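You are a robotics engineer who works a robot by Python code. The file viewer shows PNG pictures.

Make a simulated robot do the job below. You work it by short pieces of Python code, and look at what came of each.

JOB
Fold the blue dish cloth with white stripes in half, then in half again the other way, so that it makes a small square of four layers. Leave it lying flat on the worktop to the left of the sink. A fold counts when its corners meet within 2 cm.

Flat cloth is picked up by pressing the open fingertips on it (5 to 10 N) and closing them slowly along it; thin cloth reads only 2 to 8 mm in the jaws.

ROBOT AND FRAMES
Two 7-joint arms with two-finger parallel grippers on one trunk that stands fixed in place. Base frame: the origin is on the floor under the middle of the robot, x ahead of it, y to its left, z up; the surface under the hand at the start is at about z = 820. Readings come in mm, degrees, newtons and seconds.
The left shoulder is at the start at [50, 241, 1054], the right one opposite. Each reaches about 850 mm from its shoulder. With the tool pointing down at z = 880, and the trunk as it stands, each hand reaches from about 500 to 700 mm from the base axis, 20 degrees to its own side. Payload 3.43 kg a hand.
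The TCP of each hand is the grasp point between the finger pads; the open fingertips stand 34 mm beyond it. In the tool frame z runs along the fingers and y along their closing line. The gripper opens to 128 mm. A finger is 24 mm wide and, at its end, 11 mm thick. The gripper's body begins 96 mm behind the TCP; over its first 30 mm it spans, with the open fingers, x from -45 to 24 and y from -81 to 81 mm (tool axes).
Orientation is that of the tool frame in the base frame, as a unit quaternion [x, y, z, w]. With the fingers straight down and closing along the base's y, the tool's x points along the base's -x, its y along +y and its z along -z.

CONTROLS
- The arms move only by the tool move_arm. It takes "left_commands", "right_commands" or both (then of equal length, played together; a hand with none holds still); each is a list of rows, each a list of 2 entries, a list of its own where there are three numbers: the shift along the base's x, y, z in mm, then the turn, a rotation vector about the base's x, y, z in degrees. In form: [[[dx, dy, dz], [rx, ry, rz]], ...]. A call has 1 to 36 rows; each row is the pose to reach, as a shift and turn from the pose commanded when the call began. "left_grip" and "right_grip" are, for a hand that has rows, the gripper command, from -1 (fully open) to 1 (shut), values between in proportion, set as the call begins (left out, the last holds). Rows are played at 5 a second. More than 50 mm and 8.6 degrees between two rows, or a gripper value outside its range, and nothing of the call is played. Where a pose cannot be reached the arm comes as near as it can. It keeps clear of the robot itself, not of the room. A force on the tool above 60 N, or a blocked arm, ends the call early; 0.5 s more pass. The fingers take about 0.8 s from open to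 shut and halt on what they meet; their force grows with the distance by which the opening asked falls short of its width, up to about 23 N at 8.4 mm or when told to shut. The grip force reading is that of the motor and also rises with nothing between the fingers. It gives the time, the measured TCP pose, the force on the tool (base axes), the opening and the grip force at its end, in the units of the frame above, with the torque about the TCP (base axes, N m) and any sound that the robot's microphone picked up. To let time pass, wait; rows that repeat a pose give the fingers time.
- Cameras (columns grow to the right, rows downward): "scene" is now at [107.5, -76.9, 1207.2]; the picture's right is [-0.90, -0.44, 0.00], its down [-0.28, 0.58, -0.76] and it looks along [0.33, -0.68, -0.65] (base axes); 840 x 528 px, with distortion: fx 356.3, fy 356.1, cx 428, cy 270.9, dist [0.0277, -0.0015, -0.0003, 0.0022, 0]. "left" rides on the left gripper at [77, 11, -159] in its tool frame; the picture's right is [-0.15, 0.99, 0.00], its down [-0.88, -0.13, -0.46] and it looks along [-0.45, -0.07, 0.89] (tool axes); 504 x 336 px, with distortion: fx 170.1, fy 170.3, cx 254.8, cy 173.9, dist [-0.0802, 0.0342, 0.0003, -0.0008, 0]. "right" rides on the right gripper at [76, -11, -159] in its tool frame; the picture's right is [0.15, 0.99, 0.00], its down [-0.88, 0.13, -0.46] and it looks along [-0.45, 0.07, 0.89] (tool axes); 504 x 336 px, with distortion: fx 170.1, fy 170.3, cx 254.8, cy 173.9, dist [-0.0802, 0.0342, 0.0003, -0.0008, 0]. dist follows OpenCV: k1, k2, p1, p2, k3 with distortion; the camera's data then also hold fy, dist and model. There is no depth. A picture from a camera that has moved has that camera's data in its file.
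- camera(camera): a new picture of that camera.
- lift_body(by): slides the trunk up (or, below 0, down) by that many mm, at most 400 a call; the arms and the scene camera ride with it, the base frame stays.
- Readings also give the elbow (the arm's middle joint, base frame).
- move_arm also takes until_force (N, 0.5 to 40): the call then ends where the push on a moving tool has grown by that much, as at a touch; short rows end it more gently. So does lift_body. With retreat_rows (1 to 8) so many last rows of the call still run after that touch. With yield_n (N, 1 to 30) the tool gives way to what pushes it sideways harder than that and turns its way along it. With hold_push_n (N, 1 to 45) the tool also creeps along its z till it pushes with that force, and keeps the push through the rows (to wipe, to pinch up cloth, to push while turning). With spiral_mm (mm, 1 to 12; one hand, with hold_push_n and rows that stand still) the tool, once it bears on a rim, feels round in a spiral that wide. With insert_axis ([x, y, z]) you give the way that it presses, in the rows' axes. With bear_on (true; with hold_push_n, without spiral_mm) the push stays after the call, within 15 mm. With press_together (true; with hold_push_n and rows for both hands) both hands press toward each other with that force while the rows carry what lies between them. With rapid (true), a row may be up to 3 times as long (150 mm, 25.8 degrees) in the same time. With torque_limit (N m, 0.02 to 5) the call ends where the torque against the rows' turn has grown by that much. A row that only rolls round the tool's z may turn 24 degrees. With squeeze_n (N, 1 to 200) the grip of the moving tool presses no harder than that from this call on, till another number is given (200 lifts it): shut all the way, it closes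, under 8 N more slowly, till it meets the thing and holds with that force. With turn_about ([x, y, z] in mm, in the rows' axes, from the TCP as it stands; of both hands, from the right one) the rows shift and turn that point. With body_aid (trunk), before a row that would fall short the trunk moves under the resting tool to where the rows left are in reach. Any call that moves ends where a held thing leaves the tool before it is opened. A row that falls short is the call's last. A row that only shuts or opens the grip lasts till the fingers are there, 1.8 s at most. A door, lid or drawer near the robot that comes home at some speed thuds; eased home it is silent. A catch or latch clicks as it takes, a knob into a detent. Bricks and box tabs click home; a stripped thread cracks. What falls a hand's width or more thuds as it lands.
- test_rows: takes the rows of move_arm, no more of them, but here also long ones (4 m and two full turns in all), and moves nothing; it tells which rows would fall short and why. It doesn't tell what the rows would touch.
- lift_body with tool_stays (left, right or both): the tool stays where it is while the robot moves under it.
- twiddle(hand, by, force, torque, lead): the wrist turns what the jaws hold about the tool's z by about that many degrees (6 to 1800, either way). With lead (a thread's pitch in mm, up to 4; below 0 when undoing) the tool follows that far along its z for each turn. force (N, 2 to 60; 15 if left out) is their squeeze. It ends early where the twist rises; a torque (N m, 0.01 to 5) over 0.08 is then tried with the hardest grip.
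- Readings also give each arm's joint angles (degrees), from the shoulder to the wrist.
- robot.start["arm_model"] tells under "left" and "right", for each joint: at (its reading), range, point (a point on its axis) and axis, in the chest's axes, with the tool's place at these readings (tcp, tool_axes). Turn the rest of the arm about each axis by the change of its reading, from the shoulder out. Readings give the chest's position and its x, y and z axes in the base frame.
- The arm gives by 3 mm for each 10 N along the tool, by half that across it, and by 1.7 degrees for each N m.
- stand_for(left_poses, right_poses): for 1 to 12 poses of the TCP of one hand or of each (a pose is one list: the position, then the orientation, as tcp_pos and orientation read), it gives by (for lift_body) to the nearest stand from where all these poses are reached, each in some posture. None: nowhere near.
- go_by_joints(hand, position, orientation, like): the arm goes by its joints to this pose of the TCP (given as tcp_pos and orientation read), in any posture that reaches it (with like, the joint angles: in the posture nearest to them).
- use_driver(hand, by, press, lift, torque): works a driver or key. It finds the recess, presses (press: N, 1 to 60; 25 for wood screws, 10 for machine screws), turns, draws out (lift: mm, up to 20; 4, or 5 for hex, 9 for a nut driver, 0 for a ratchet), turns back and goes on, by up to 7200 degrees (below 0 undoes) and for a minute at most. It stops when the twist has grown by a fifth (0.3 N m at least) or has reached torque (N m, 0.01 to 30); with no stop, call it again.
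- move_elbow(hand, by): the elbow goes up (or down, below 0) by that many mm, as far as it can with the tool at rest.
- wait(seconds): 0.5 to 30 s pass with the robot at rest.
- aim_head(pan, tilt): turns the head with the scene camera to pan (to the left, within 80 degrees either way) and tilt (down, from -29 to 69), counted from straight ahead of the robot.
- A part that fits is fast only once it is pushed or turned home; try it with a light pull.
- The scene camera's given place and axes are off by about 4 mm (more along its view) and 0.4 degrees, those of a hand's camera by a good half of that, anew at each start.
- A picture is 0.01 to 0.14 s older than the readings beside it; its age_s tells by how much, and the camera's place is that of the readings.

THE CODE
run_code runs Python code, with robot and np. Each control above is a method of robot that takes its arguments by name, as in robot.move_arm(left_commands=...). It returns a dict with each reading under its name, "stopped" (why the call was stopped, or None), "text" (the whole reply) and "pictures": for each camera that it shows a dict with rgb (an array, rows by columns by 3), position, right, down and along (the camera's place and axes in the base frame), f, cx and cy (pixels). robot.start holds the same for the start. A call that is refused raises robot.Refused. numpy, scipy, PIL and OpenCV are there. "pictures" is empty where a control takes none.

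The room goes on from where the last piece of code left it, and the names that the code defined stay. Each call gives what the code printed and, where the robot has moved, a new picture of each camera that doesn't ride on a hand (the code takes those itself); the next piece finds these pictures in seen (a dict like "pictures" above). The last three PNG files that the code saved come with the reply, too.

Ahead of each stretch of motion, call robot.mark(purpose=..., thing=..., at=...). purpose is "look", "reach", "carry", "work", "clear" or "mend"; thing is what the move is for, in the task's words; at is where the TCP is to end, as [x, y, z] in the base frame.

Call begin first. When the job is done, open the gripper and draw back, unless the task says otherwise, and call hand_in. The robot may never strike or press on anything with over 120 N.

Request:
begin()

```text
The code runs in /workdir/runs/start0.
clock: 0.0
left_tcp_pos: [436.6, -56.8, 1076.0]
left_orientation: [-0.001, 1.0, -0.001, 0.0]
left_force: [-0.6, 0.2, -0.4]
left_ft_torque: [-0.01, -0.01, 0.0]
left_finger_gap: 127.8
left_grasp_force: 0.0
left_joint angles: [118.8, -4.4, -81.2, 58.2, -67.7, 109.6, -111.2]
left_elbow: [319.7, 199.2, 1205.2]
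right_tcp_pos: [285.9, -418.6, 976.5]
right_orientation: [0.0, 1.0, 0.001, 0.0]
right_force: [-1.0, -0.9, -0.3]
right_ft_torque: [0.04, -0.01, -0.02]
right_finger_gap: 127.9
right_grasp_force: 0.0
right_joint angles: [24.8, 123.8, -12.5, 120.9, 124.0, -87.2, 18.9]
right_elbow: [-3.1, -501.8, 1216.0]
trunk travel left (down, up): [-225.0, 176.0]
chest position: [1.0, 0.3, 1053.8]
chest axes: [[1.0, 0.0002, 0.0], [-0.0002, 1.0, 0.0], [0.0, 0.0, 1.0]]
head pan, tilt: [-64.0, 40.5]
at 0 s; pictures: scene
```

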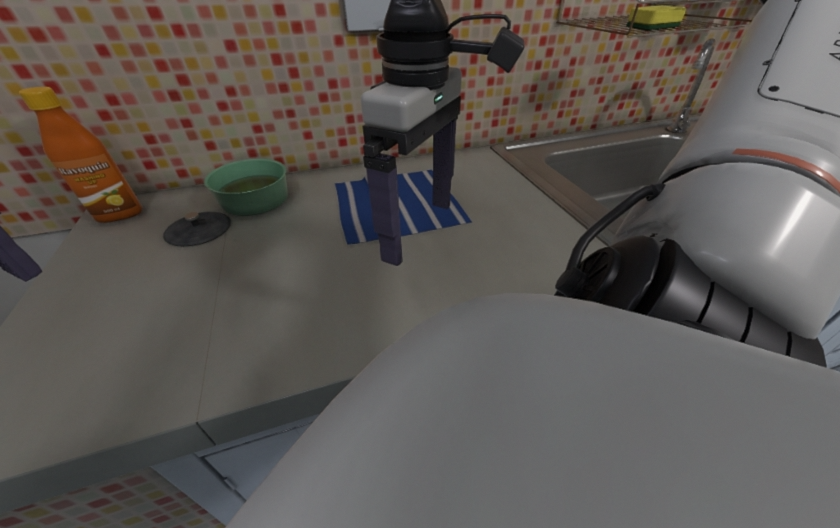

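```python
from PIL import Image
import cv2, json
print(robot.start.keys())
print(robot.start['text'] if 'text' in robot.start else '')
print(robot.start['arm_model'])
P={}
for c in ['scene','left','right']:
    r=robot.camera(camera=c)
    p=r['pictures'][c]; P[c]=p
    print(c,{k:v for k,v in p.items() if k!='rgb'})
    im=Image.fromarray(p['rgb']); im=im.resize((im.width*2,im.height*2),Image.LANCZOS); im.save(f'{c}0.png')
```

```text
dict_keys(['stopped', 'text', 'clock', 'left_tcp_pos', 'left_orientation', 'left_force', 'left_ft_torque', 'left_finger_gap', 'left_grasp_force', 'left_joint angles', 'left_elbow', 'right_tcp_pos', 'right_orientation', 'right_force', 'right_ft_torque', 'right_finger_gap', 'right_grasp_force', 'right_joint angles', 'right_elbow', 'trunk travel left (down, up)', 'chest position', 'chest axes', 'head pan, tilt', 'pictures', 'arm_model'])
clock: 0.0
left_tcp_pos: [436.6, -56.8, 1076.0]
left_orientation: [-0.001, 1.0, -0.001, 0.0]
left_force: [-0.6, 0.2, -0.4]
left_ft_torque: [-0.01, -0.01, 0.0]
left_finger_gap: 127.8
left_grasp_force: 0.0
left_joint angles: [118.8, -4.4, -81.2, 58.2, -67.7, 109.6, -111.2]
left_elbow: [319.7, 199.2, 1205.2]
right_tcp_pos: [285.9, -418.6, 976.5]
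right_orientation: [0.0, 1.0, 0.001, 0.0]
right_force: [-1.0, -0.9, -0.3]
right_ft_torque: [0.04, -0.01, -0.02]
right_finger_gap: 127.9
right_grasp_force: 0.0
right_joint angles: [24.8, 123.8, -12.5, 120.9, 124.0, -87.2, 18.9]
right_elbow: [-3.1, -501.8, 1216.0]
trunk travel left (down, up): [-225.0, 176.0]
chest position: [1.0, 0.3, 1053.8]
chest axes: [[1.0, 0.0002, 0.0], [-0.0002, 1.0, 0.0], [0.0, 0.0, 1.0]]
head pan, tilt: [-64.0, 40.5]
{'left': {'at': [118.81, -4.4, -81.24, 58.16, -67.73, 109.57, -111.17], 'range': [[-66.0, 170.0], [-23.0, 147.0], [-147.0, 147.0], [2.0, 144.0], [-164.0, 164.0], [-115.0, 115.0], [-172.0, 172.0]], 'point': [[50.0, 176.7, 0.0], [50.0, 241.1, 0.0], [131.2, 234.0, 44.7], [318.0, 197.6, 150.9], [367.2, 122.5, 190.3], [437.0, -56.6, 258.7], [437.0, -56.6, 203.7]], 'axis': [[0.0, -1.0, 0.0], [-0.4819, 0.0, 0.8762], [-0.8736, 0.0768, -0.4805], [0.4661, -0.1518, -0.8716], [-0.3421, 0.8777, -0.3357], [0.9317, 0.3632, 0.0002], [-0.0004, 0.0006, 1.0]], 'slides': [False, False, False, False, False, False, False], 'tcp': [437.1, -56.7, 22.7], 'tool_axes': [[-1.0, -0.0022, -0.0004], [-0.0022, 1.0, -0.0006], [0.0004, -0.0006, -1.0]]}, 'right': {'at': [24.76, 123.8, -12.51, 120.88, 124.04, -87.19, 18.86], 'range': [[-66.0, 170.0], [-23.0, 147.0], [-147.0, 147.0], [2.0, 144.0], [-164.0, 164.0], [-115.0, 115.0], [-172.0, 172.0]], 'point': [[50.0, -176.8, 0.0], [50.0, -241.2, 0.0], [28.3, -318.4, 47.0], [-3.0, -501.2, 161.5], [93.6, -485.7, 168.0], [286.4, -419.8, 158.1], [286.5, -419.8, 103.1]], 'axis': [[0.0, -1.0, 0.0], [-0.9081, 0.0, -0.4188], [-0.233, -0.831, 0.5052], [-0.143, 0.5431, 0.8274], [0.9451, 0.323, -0.0486], [0.3234, -0.9463, 0.0005], [0.0006, -0.0003, -1.0]], 'slides': [False, False, False, False, False, False, False], 'tcp': [286.6, -419.8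, -77.9], 'tool_axes': [[-1.0, -0.0001, -0.0006], [-0.0001, 1.0, -0.0003], [0.0006, -0.0003, -1.0]]}}
scene {'position': array([ 107.5,  -76.9, 1207.2]), 'right': array([-0.8988, -0.4384,  0.    ]), 'down': array([-0.2847,  0.5836, -0.7605]), 'along': array([ 0.3334, -0.6835, -0.6494]), 'f': 356.3, 'cx': 428.0, 'cy': 270.9, 'fy': 356.1, 'dist': array([ 0.0277, -0.0015, -0.0003,  0.0022,  0.    ]), 'model': 'radial', 'age_s': 0.025}
left {'position': array([ 360.2,  -45.6, 1235.8]), 'right': array([ 1.425e-01,  9.898e-01, -5.000e-04]), 'down': array([ 0.8807, -0.1266,  0.4564]), 'along': array([ 0.4516, -0.0655, -0.8898]), 'f': 170.1, 'cx': 254.8, 'cy': 173.9, 'fy': 170.3, 'dist': array([-0.0802,  0.0342,  0.0003, -0.0008,  0.    ]), 'model': 'radial', 'age_s': 0.036}
right {'position': array([ 209.6, -430.7, 1135.6]), 'right': array([-0.1451,  0.9894, -0.0013]), 'down': array([0.8801, 0.1296, 0.4567]), 'along': array([ 0.452 ,  0.065 , -0.8897]), 'f': 170.1, 'cx': 254.8, 'cy': 173.9, 'fy': 170.3, 'dist': array([-0.0802,  0.0342,  0.0003, -0.0008,  0.    ]), 'model': 'radial', 'age_s': 0.036}
at 0 s; pictures: scene0.png, left0.png, right0.png
```

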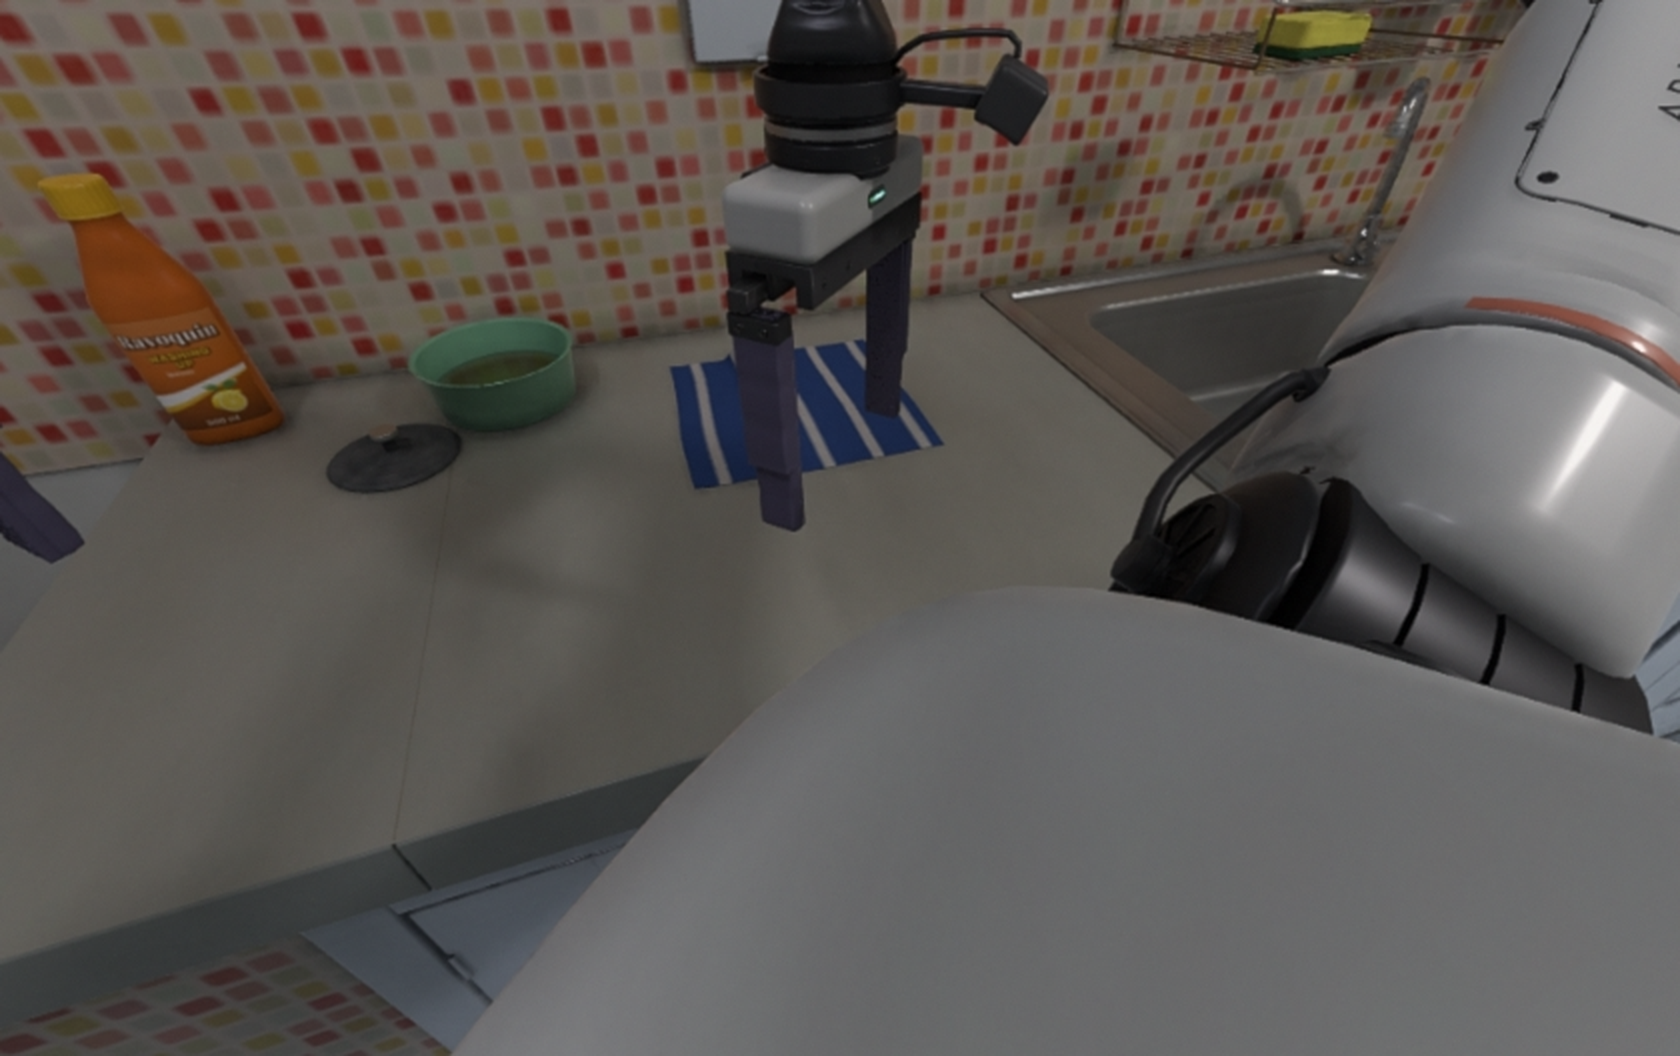

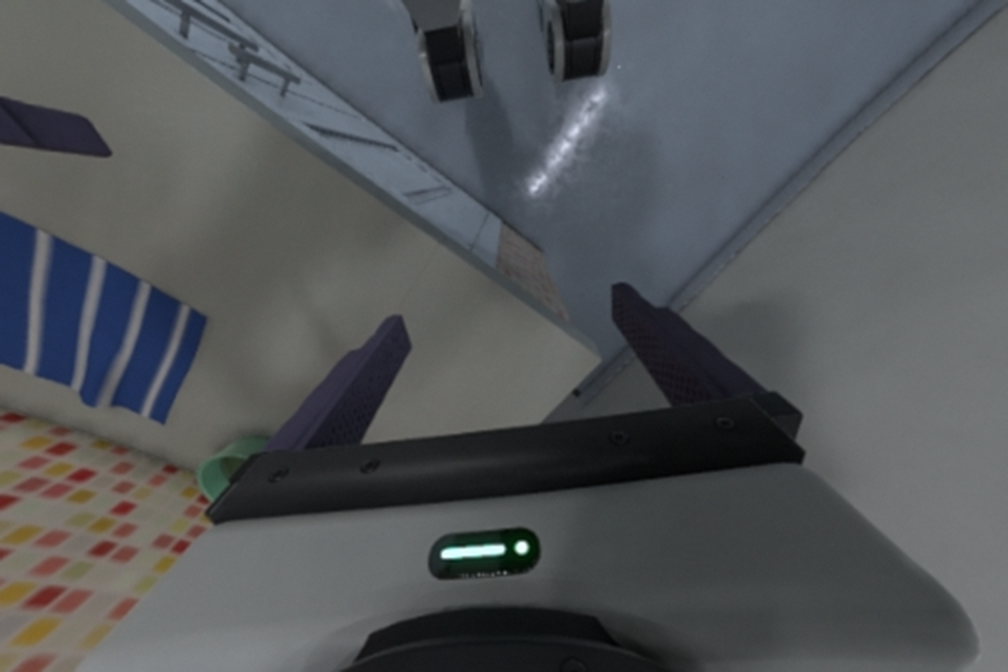

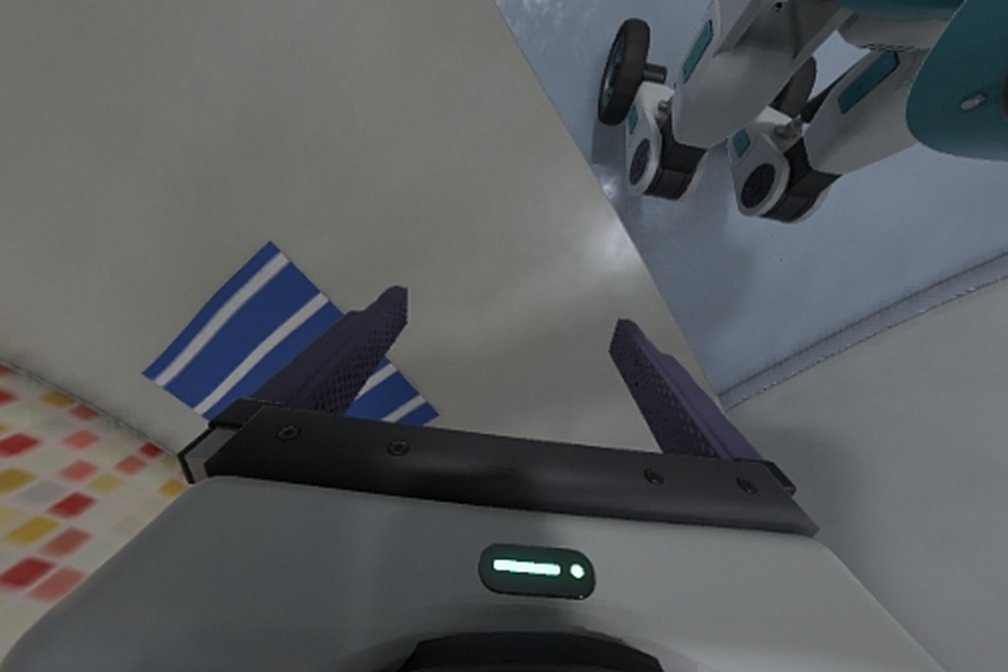

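```python
from scipy.spatial.transform import Rotation as R
def KD(p): return np.array([[p['f'],0,p['cx']],[0,p['fy'],p['cy']],[0,0,1.]]), np.array(p['dist'],float)
def ray(p,uv):
    K,D=KD(p)
    n=cv2.undistortPointsIter(np.array([[uv]],float),K,D,None,None,(3,100,1e-9))[0,0]
    d=n[0]*p['right']+n[1]*p['down']+p['along']; return d/np.linalg.norm(d)
def onz(p,uv,z=820):
    d=ray(p,uv); o=p['position']; return o+d*(z-o[2])/d[2]
def proj(p,X):
    X=np.atleast_2d(np.array(X,float))-p['position']
    c=np.stack([X@p['right'],X@p['down'],X@p['along']],1)
    x=c[:,0]/c[:,2]; y=c[:,1]/c[:,2]; k1,k2,p1,p2,k3=p['dist']
    r2=x*x+y*y; f=1+k1*r2+k2*r2**2+k3*r2**3
    xd=x*f+2*p1*x*y+p2*(r2+2*x*x); yd=y*f+p1*(r2+2*y*y)+2*p2*x*y
    uv=np.stack([p['f']*xd+p['cx'],p['fy']*yd+p['cy']],1)
    uv[c[:,2]<=0]=-1000
    return uv
def tri(obs):
    A=np.zeros((3,3));b=np.zeros(3)
    for p,uv in obs:
        d=ray(p,uv);M=np.eye(3)-np.outer(d,d);A+=M;b+=M@p['position']
    X=np.linalg.solve(A,b)
    return X,[np.round(proj(p,X)[0]-uv,1) for p,uv in obs]
def top(p,x0,x1,y0,y1,z=820,s=2,grid=50):
    # image: right = -x ; down=+y  (as seen from robot side looking to -y)
    xs=np.arange(x1,x0,-1/s); ys=np.arange(y0,y1,1/s)
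    X,Y=np.meshgrid(xs,ys)
    uv=proj(p,np.stack([X.ravel(),Y.ravel(),np.full(X.size,z)],1)).astype(np.float32)
    im=cv2.remap(p['rgb'],uv[:,0].reshape(X.shape),uv[:,1].reshape(X.shape),cv2.INTER_CUBIC)
    im=np.ascontiguousarray(im)
    if grid:
        for x in range(int(np.ceil(x0/grid)*grid),int(x1)+1,grid):
            u=int((x1-x)*s); ov=im.copy(); cv2.line(ov,(u,0),(u,im.shape[0]),(255,255,0),1); im=cv2.addWeighted(ov,.3,im,.7,0); cv2.putText(im,str(x),(u+2,12),0,.4,(255,255,0),1)
        for y in range(int(np.ceil(y0/grid)*grid),int(y1)+1,grid):
            v=int((y-y0)*s); ov=im.copy(); cv2.line(ov,(0,v),(im.shape[1],v),(255,255,0),1); im=cv2.addWeighted(ov,.3,im,.7,0); cv2.putText(im,str(y),(2,v-2),0,.4,(255,255,0),1)
    return im
def crop(p,u0,u1,v0,v1,s=6):
    return cv2.resize(p['rgb'][v0:v1,u0:u1],None,fx=s,fy=s,interpolation=cv2.INTER_CUBIC)
def save(n,im): Image.fromarray(im).save(n)
np.set_printoptions(precision=1,suppress=True)
S,L,Rr=P['scene'],P['left'],P['right']
for n,uv in dict(nl=(347.5,243.5),nr=(470.5,222),fl=(335,183.5),fr=(431.5,170)).items(): print(n,onz(S,uv))
print(tri([(S,(347.5,243.5)),(L,(103.3,158.5)),(Rr,(219.5,207))]))
print(tri([(S,(470.5,222)),(Rr,(135.3,120))]))
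print(tri([(S,(335,183.5)),(L,(82.5,211.5))]))
print(tri([(S,(431.5,170)),(Rr,(70.8,186.7))]))
save('a.png',top(S,-100,900,-1000,-100,s=1.2))
save('b.png',np.hstack([top(p,150,600,-850,-400,s=1.3) for p in (S,L,Rr)]))
save('c.png',crop(S,320,490,155,260,7))
```

```text
nl [ 473.3 -489.3  820. ]
nr [ 296.  -656.3  820. ]
fl [ 640.2 -672.1  820. ]
fr [ 468.6 -836.8  820. ]
(array([ 463.2, -475.9,  827.5]), [array([-0.4,  2. ]), array([-1.4,  0.1]), array([-0.2,  0.5])])
(array([ 287.4, -631.6,  836.5]), [array([0.3, 0.1]), array([0.1, 0.3])])
(array([ 625.9, -652.6,  826.3]), [array([-0.6,  2.3]), array([-2.3,  0.9])])
(array([ 444.2, -787. ,  845. ]), [array([0.3, 0.2]), array([0. , 0.4])])
at 0 s; pictures: a.png, b.png, c.png
```

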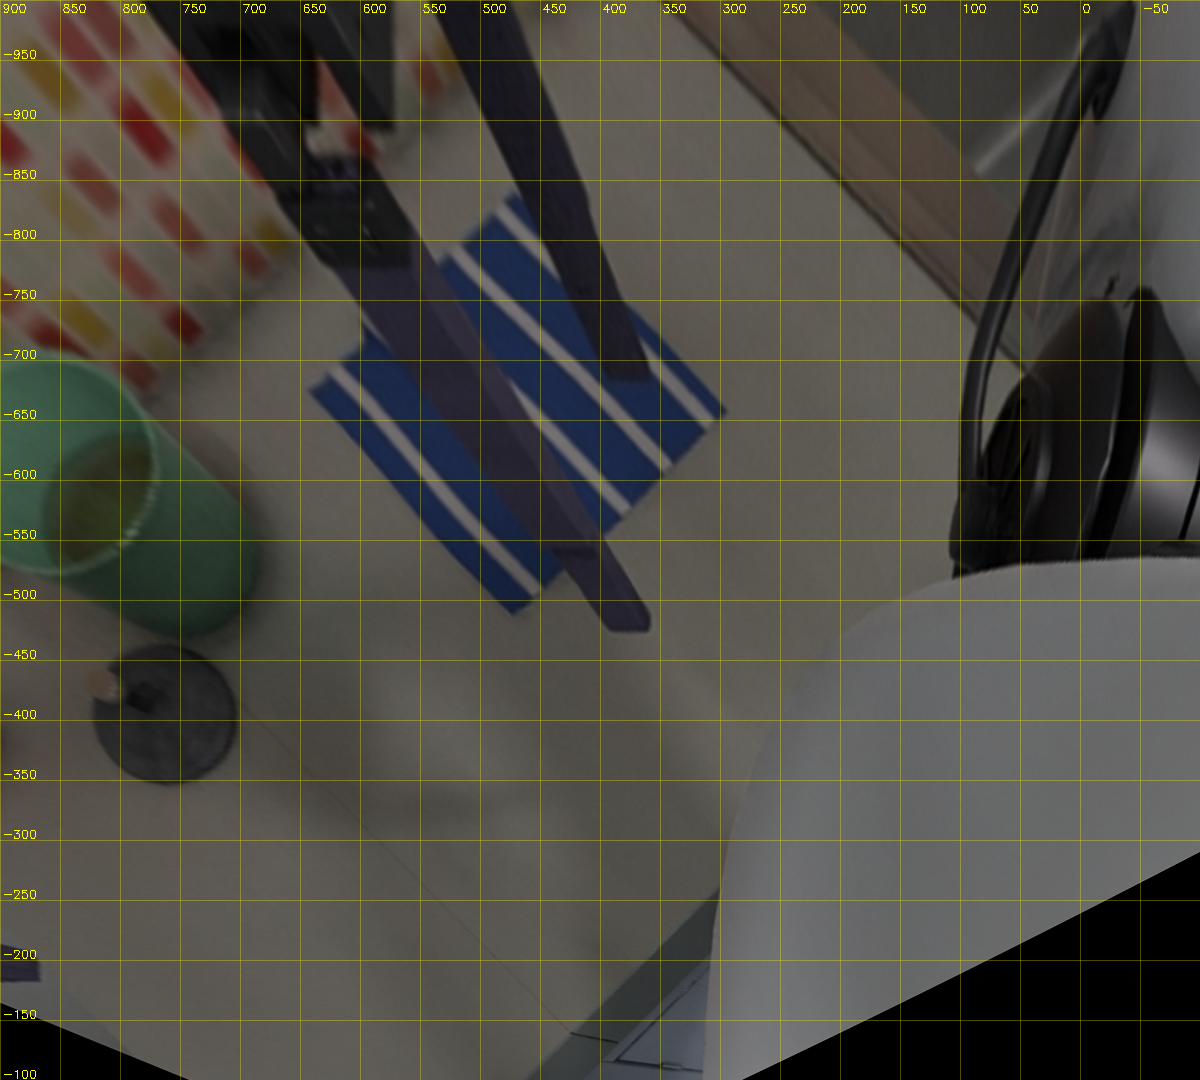

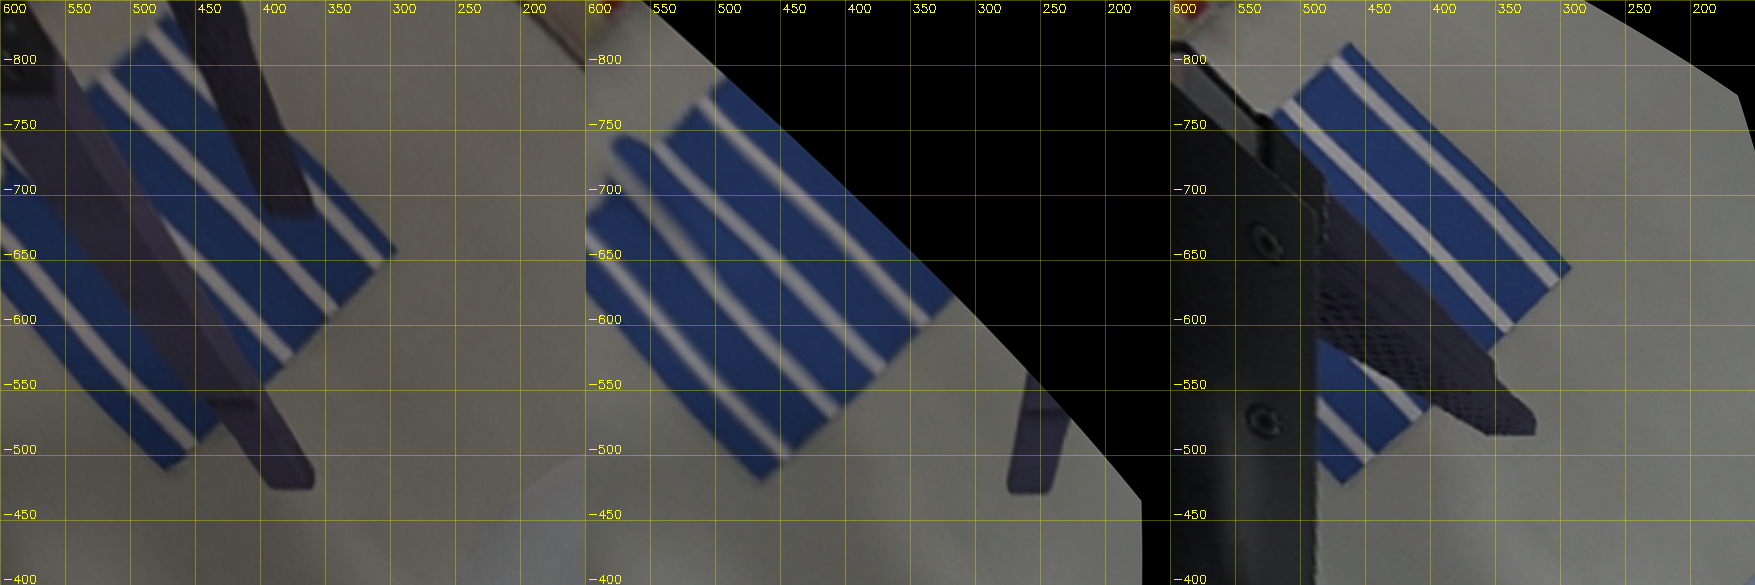

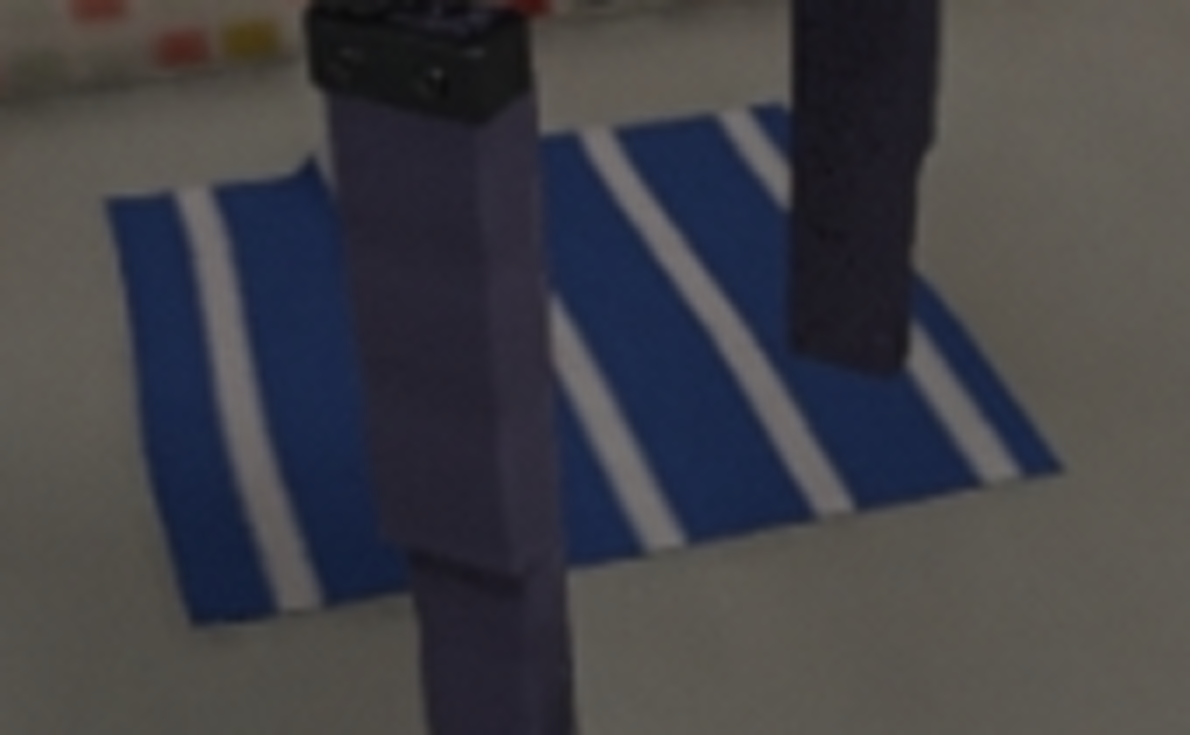

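```python
def shot(c,n=1):
    ps=[robot.camera(camera=c)['pictures'][c] for i in range(n)]
    p=dict(ps[-1]); p['rgb']=np.mean([q['rgb'].astype(float) for q in ps],0).round().astype(np.uint8); return p
S=shot('scene',6);L=shot('left',6);Rr=shot('right',6)
def gain(im,g=1.6): return np.clip(im.astype(float)*g,0,255).astype(np.uint8)
save('a.png',gain(crop(L,0,120,95,225,8)))
save('b.png',gain(crop(Rr,60,230,105,225,7)))
U=np.array([-1,-1,0])/2**.5; V=np.array([1,-1,0])/2**.5; Z=np.array([0,0,1.])
def W(u,v,z): return u*U+v*V+z*Z
def uvz(X): X=np.array(X); return np.array([X@U,X@V,X@Z])
def topw(p,u0,u1,v0,v1,z=822,s=2,grid=50,g=1.5):
    us=np.arange(u0,u1,1/s); vs=np.arange(v1,v0,-1/s)
    A,B=np.meshgrid(us,vs)
    uv=proj(p,A.ravel()[:,None]*U+B.ravel()[:,None]*V+z*Z).astype(np.float32)
    im=gain(cv2.remap(p['rgb'],uv[:,0].reshape(A.shape),uv[:,1].reshape(A.shape),cv2.INTER_CUBIC),g)
    if grid:
        ov=im.copy()
        for x in range(int(np.ceil(u0/grid)*grid),int(u1)+1,grid):
            c=int((x-u0)*s); cv2.line(ov,(c,0),(c,im.shape[0]),(255,255,0),1)
        for y in range(int(np.ceil(v0/grid)*grid),int(v1)+1,grid):
            r=int((v1-y)*s); cv2.line(ov,(0,r),(im.shape[1],r),(255,255,0),1)
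        im=cv2.addWeighted(ov,.3,im,.7,0)
        for x in range(int(np.ceil(u0/grid)*grid),int(u1)+1,grid): cv2.putText(im,str(x),(int((x-u0)*s)+2,12),0,.4,(255,255,0),1)
        for y in range(int(np.ceil(v0/grid)*grid),int(v1)+1,grid): cv2.putText(im,str(y),(2,int((v1-y)*s)-2),0,.4,(255,255,0),1)
    return im
save('c.png',np.hstack([topw(p,-40,300,620,960,s=1.8) for p in (S,L,Rr)]))
for n,uv in dict(nl=(347.5,243.5),nr=(470.5,222),fl=(335,183.5),fr=(431.5,170)).items(): print(n,uvz(onz(S,uv)))
print(uvz(onz(L,(103.3,158.5))),uvz(onz(L,(82.5,211.5))))
print([uvz(onz(Rr,q)) for q in [(219.5,207),(135.3,120),(70.8,186.7)]])
```

```text
nl [ 11.3 680.7 820. ]
nr [254.7 673.4 820. ]
fl [ 22.5 928.  820. ]
fr [260.3 923.1 820. ]
[ 10.1 668.2 820. ] [ 17.6 904.9 820. ]
[array([  6.2, 667.6, 820. ]), array([248.7, 660.5, 820. ]), array([250.3, 905.4, 820. ])]
at 0 s; pictures: a.png, b.png, c.png
```

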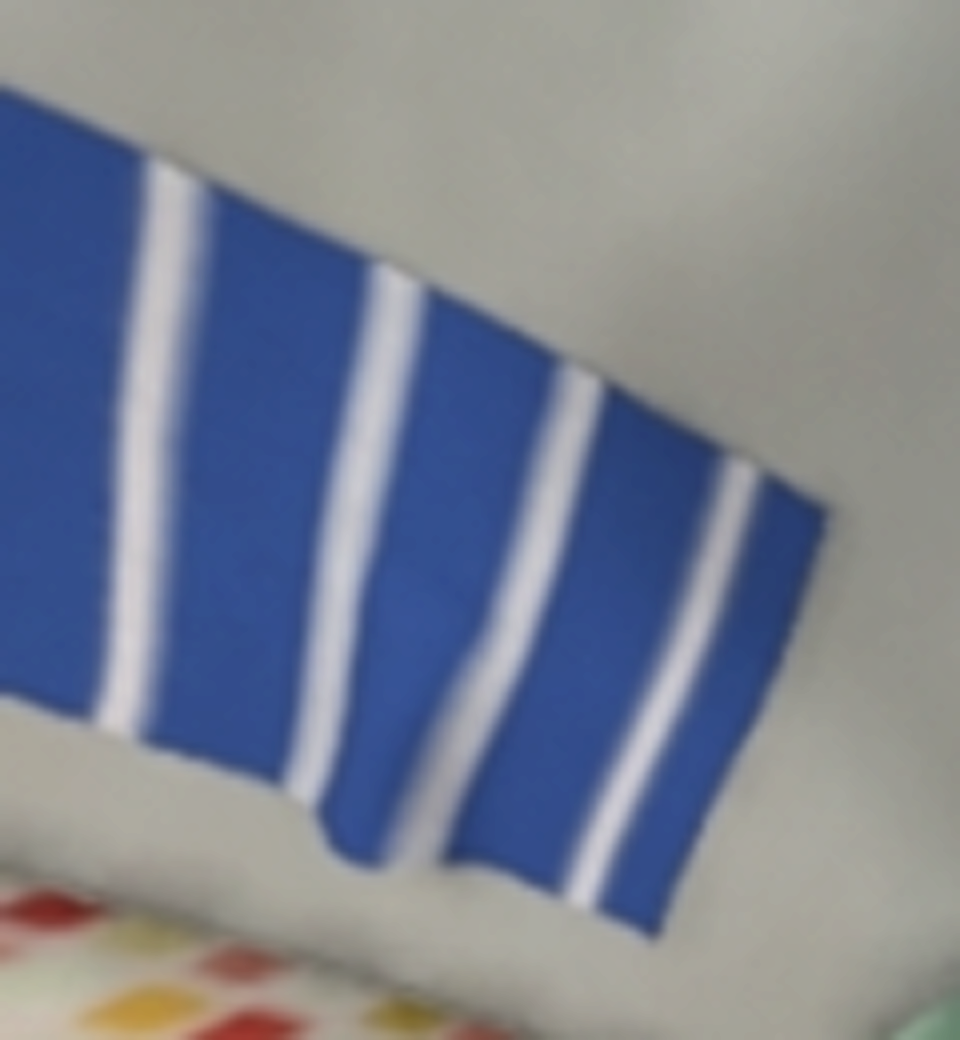

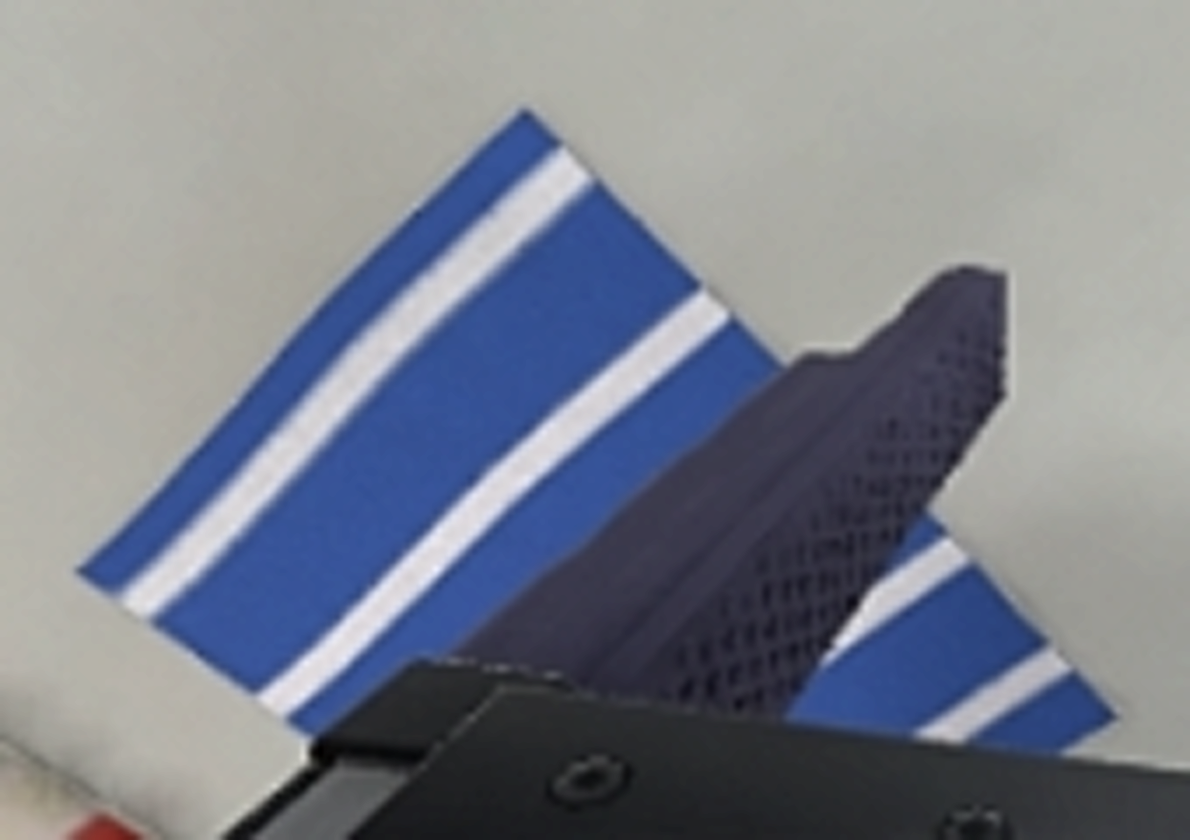

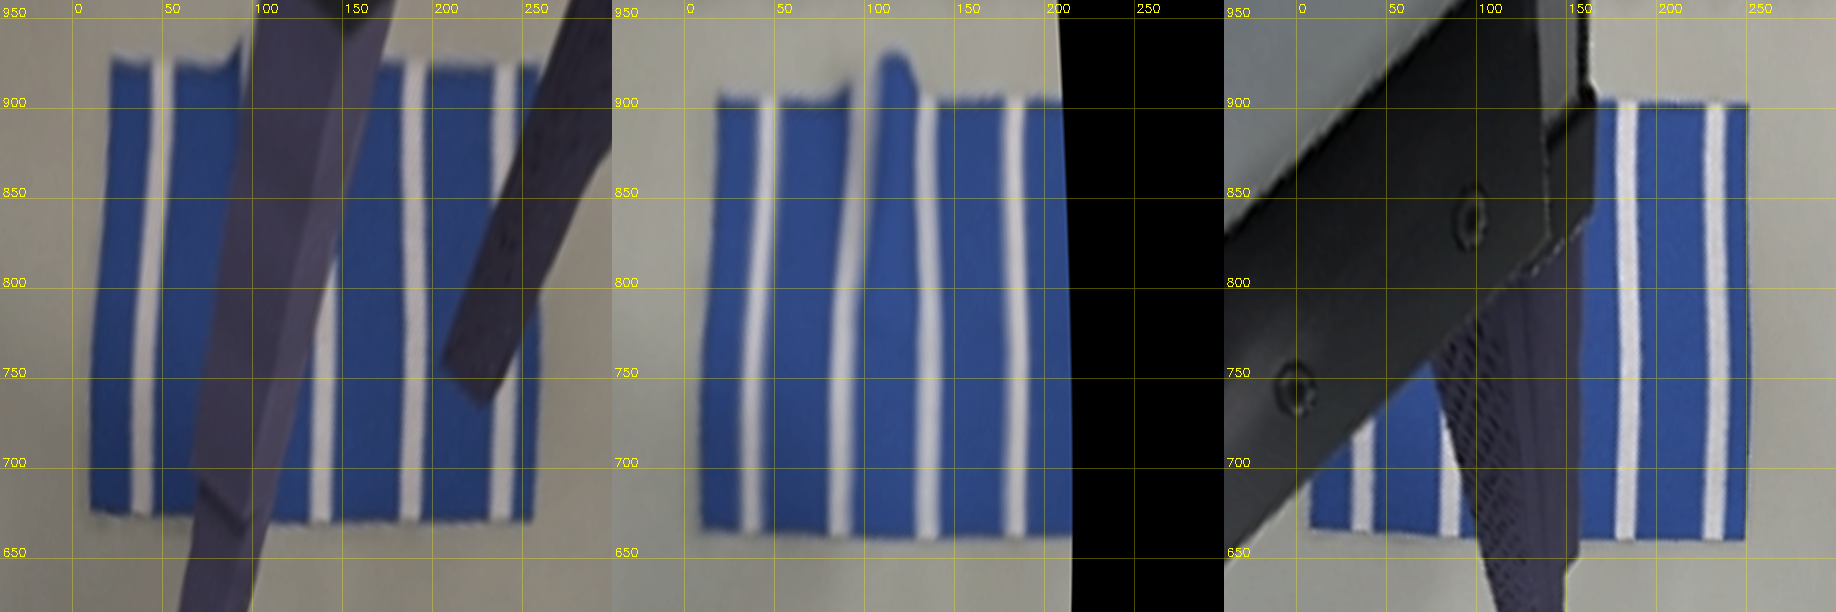

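```python
import time,os
print(os.cpu_count())
def ori(yaw,lean_u=0,lean_v=0):
    # yaw: angle of tool y (closing line) from U toward V ; lean: body leans toward +u / +v (deg)
    y=np.cos(np.radians(yaw))*U+np.sin(np.radians(yaw))*V; z=-Z; x=np.cross(y,z)
    R0=R.from_matrix(np.stack([x,y,z],1))
    l=lean_u*U+lean_v*V
    return R.from_rotvec(np.radians(np.cross(Z,l)))*R0
print(np.cross(U,V))
print('start right axes',[uvz(a) for a in R.from_quat(robot.start['right_orientation']).as_matrix().T])
for hand,pts in [('right',[(7,665,0),(250,660,0),(7,783,0),(250,783,0),(7,783,-12),(130,903,0),(130,903,-25),(130,903,-35),(250,903,-35),(15,903,-35),(130,520,0),(7,760,0),(250,760,0)]),('left',[(7,665,0),(7,665,-45),(7,665,-65),(-100,430,0),(0,430,-30),(0,520,-45)])]:
    for u,v,lv in pts:
        q=ori(180,0,lv).as_quat()
        r=robot.stand_for(**{hand+'_poses':[list(W(u,v,856))+list(q)]})
        print(hand,u,v,lv,r['text'][:150].replace('\n',' | '))
```

```text
2
[0. 0. 1.]
start right axes [array([ 0.7, -0.7,  0. ]), array([-0.7, -0.7,  0. ]), array([-0., -0., -1.])]
right 7 665 0 by: 0.0
right 250 660 0 by: 0.0
right 7 783 0 by: None
right 250 783 0 by: None
right 7 783 -12 by: 0.0
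right 130 903 0 by: None
right 130 903 -25 by: None
right 130 903 -35 by: 0.0
right 250 903 -35 by: 0.0
right 15 903 -35 by: 0.0
right 130 520 0 by: 0.0
right 7 760 0 by: 0.0
right 250 760 0 by: 0.0
left 7 665 0 by: None
left 7 665 -45 by: None
left 7 665 -65 by: None
left -100 430 0 by: None
left 0 430 -30 by: None
left 0 520 -45 by: None
at 0 s; pictures: scene
```

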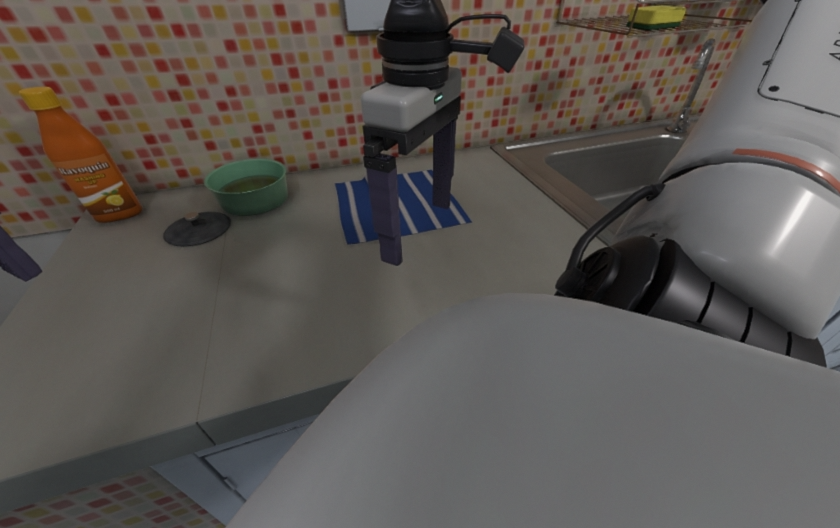

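```python
src='''
import numpy as np, cv2
from scipy.spatial import cKDTree
from scipy.spatial.transform import Rotation as R
class Cloth:
    def __init__(s,N=17,L=243.,lg=15.,G=5e6,mu=.5,mus=.4,th=2.5):
        s.N=N;s.h=h=L/(N-1);s.L=L;s.B=9810*lg**3;s.G=G;s.mu=mu;s.mus=mus;s.th=th;s.E=1.2e8
        a,b=np.meshgrid(np.arange(N)*h,np.arange(N)*h,indexing='ij')
        s.x=np.stack([a,b,0*a],-1);s.rest=s.x.reshape(-1,3).copy();s.v=0*s.x;s.dt=5e-4
        I=np.arange(N*N).reshape(N,N);T=[]
        for i in range(N-1):
            for j in range(N-1):
                if (i+j)%2: T+=[(I[i,j],I[i+1,j],I[i+1,j+1]),(I[i,j],I[i+1,j+1],I[i,j+1])]
                else: T+=[(I[i,j],I[i+1,j],I[i,j+1]),(I[i+1,j],I[i+1,j+1],I[i,j+1])]
        s.T=np.array(T);s.rc=s.rest[s.T].mean(1);s.k=0;s.pins=None;s.c=None
    def broad(s):
        X=s.x.reshape(-1,3);C=X[s.T].mean(1)
        m=cKDTree(X).sparse_distance_matrix(cKDTree(C),s.h*.85,output_type='ndarray')
        i,t=m['i'],m['j'];ok=np.linalg.norm(s.rest[i]-s.rc[t],axis=1)>1.3*s.h;i=i[ok];t=t[ok]
        T=s.T[t];a=X[T[:,0]];e1=X[T[:,1]]-a;e2=X[T[:,2]]-a;n=np.cross(e1,e2);A=np.linalg.norm(n,axis=1);n/=A[:,None]
        p=X[i]-a;d=(p*n).sum(1);w1=(np.cross(p,e2)*n).sum(1)/A;w2=(np.cross(e1,p)*n).sum(1)/A;w=np.stack([1-w1-w2,w1,w2],1)
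        ok=(w.min(1)>-.08)&(abs(d)<s.th+3)
        i,T,n,w,d=i[ok],T[ok],n[ok],w[ok],d[ok]
        cnt=np.bincount(i,minlength=len(X))[i]
        s.c=(i,T,n*np.sign(d)[:,None],w,1/np.maximum(cnt,1))
    def step(s,pin=None):
        x,v,h,dt=s.x,s.v,s.h,s.dt;f=np.zeros_like(x)
        for sa,sb,L0,k in (((slice(1,None),slice(None)),(slice(0,-1),slice(None)),h,s.E),((slice(None),slice(1,None)),(slice(None),slice(0,-1)),h,s.E),
            ((slice(1,None),slice(1,None)),(slice(0,-1),slice(0,-1)),h*2**.5,s.G),((slice(1,None),slice(0,-1)),(slice(0,-1),slice(1,None)),h*2**.5,s.G)):
            e=x[sa]-x[sb];l=np.sqrt((e*e).sum(-1,keepdims=True));F=e*(k/h/h*(1-L0/l))+(v[sa]-v[sb])*8;f[sa]-=F;f[sb]+=F
        kb=s.B/h**4
        d=(x[2:]-2*x[1:-1]+x[:-2])*kb;f[2:]-=d;f[:-2]-=d;f[1:-1]+=2*d
        d=(x[:,2:]-2*x[:,1:-1]+x[:,:-2])*kb;f[:,2:]-=d;f[:,:-2]-=d;f[:,1:-1]+=2*d
        d=(x[1:,1:]-x[1:,:-1]-x[:-1,1:]+x[:-1,:-1])*kb;f[1:,1:]-=d;f[:-1,:-1]-=d;f[1:,:-1]+=d;f[:-1,1:]+=d
        f[...,2]-=9810;f-=v*3
        if s.k%8==0:s.broad()
        s.k+=1
        X=x.reshape(-1,3);Vv=v.reshape(-1,3);F=f.reshape(-1,3)
        i,T,n,w,sc=s.c
        if len(i):
            dd=X[i]-(X[T]*w[:,:,None]).sum(1);vr=Vv[i]-(Vv[T]*w[:,:,None]).sum(1)
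            pen=s.th-(dd*n).sum(1);vn=(vr*n).sum(1)
            fn=np.maximum(0,pen*1e5-vn*100)*(pen>0)*sc;vt=vr-vn[:,None]*n;sp=np.linalg.norm(vt,axis=1)+1e-9
            Fc=n*fn[:,None]-vt*(np.minimum(s.mus*fn/sp,600*sc))[:,None]
            idx=np.concatenate([i,T.ravel()]);val=np.concatenate([Fc,(-Fc[:,None,:]*w[:,:,None]).reshape(-1,3)])
            for a in range(3):F[:,a]+=np.bincount(idx,val[:,a],len(X))
        v+=f*dt
        dv=np.maximum(0,-X[:,2]/dt-Vv[:,2]);Vv[:,2]+=dv
        sp=np.hypot(Vv[:,0],Vv[:,1])+1e-9;Vv[:,:2]*=np.maximum(0,1-s.mu*dv/sp)[:,None]
        if pin is not None: Vv[pin[0]]=(pin[1]-X[pin[0]])/dt
        x+=v*dt
    def idx(s,i,j): return (i%s.N)*s.N+j%s.N
    def move(s,ids,fn,T):
        n=int(T/s.dt);K=max(2,int(T*40));P=np.array([fn(k/K) for k in range(K+1)]) if fn else None
        for k in range(n):
            if fn:
                a=(k+1)/n*K;b=min(int(a),K-1);s.step((ids,P[b]+(P[b+1]-P[b])*(a-b)))
            else:s.step()
    def draw(s,el=90,az=0,W=300,sc=.85,c=(121,121,20)):
        X=s.x.reshape(-1,3)-c;M=(R.from_euler('x',el-90,degrees=True)*R.from_euler('z',az,degrees=True)).as_matrix();Y=X@M.T
        im=np.full((W,W,3),200,np.uint8);q=np.stack([W/2+Y[:,0]*sc,W/2-Y[:,1]*sc],1)
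        for t in s.T[np.argsort(Y[s.T][:,:,2].mean(1))]:
            n=np.cross(Y[t[1]]-Y[t[0]],Y[t[2]]-Y[t[0]]);n/=np.linalg.norm(n);k=.4+.6*abs(n[2])
            col=np.array((60,100,230) if n[2]>0 else (230,120,60))*k
            cv2.fillConvexPoly(im,q[t].round().astype(np.int32),col.tolist())
        I=np.arange(s.N**2).reshape(s.N,s.N)
        for e in (I[0],I[-1],I[:,0],I[:,-1]):cv2.polylines(im,[q[e].round().astype(np.int32)],False,(0,0,0),1)
        return im
    def corners(s): return s.x[[0,-1,-1,0],[0,0,-1,-1]]
'''
open('mycloth.py','w').write(src)
exec(src)
def midedge(lg,H,G=5e6,T=2.5,rot=60):
    c=Cloth(lg=lg,G=G);h=c.h;m=c.N//2
    ids=np.array([c.idx(i,j) for i in (0,1) for j in (m-1,m,m+1)])
    X0=c.x.reshape(-1,3)[ids].copy();p0=np.array([h,m*h,0]);loc=X0-p0
    ims=[]
    def pose(p,a): return p+R.from_euler('y',a,degrees=True).apply(loc)
    c.move(ids,lambda t:pose(p0,90*t),.3)
    p1=np.array([c.L-h-2,m*h,6])
    def f(t):
        a=np.pi*t;p=p0+(p1-p0)*(1-np.cos(a))/2+np.array([0,0,H*np.sin(a)]);return pose(p,90+rot*t)
    for k in range(4):
        c.move(ids,lambda t:f((k+t)/4),T/4);ims.append(c.draw(35,-30))
    c.move(None,None,.5);ims.append(c.draw())
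    return c,np.hstack(ims)
t=time.time();rows=[]
for lg,H in [(12,100),(20,100),(12,50),(20,50)]:
    c,im=midedge(lg,H);rows.append(im);print(lg,H,c.corners().round().tolist(),time.time()-t)
save('a.png',np.vstack(rows))
```

```text
12 100 [[243.0, -0.0, 2.0], [243.0, -0.0, 0.0], [243.0, 243.0, 0.0], [243.0, 243.0, 2.0]] 6.069664716720581
20 100 [[243.0, 0.0, 2.0], [244.0, 0.0, 0.0], [244.0, 243.0, 0.0], [243.0, 243.0, 2.0]] 11.559648990631104
12 50 [[247.0, 0.0, 2.0], [247.0, 0.0, 0.0], [247.0, 243.0, 0.0], [247.0, 243.0, 2.0]] 18.53760266304016
20 50 [[245.0, 0.0, 2.0], [245.0, 0.0, 0.0], [245.0, 243.0, 0.0], [245.0, 243.0, 2.0]] 24.22905158996582
at 0 s; pictures: a.png
```

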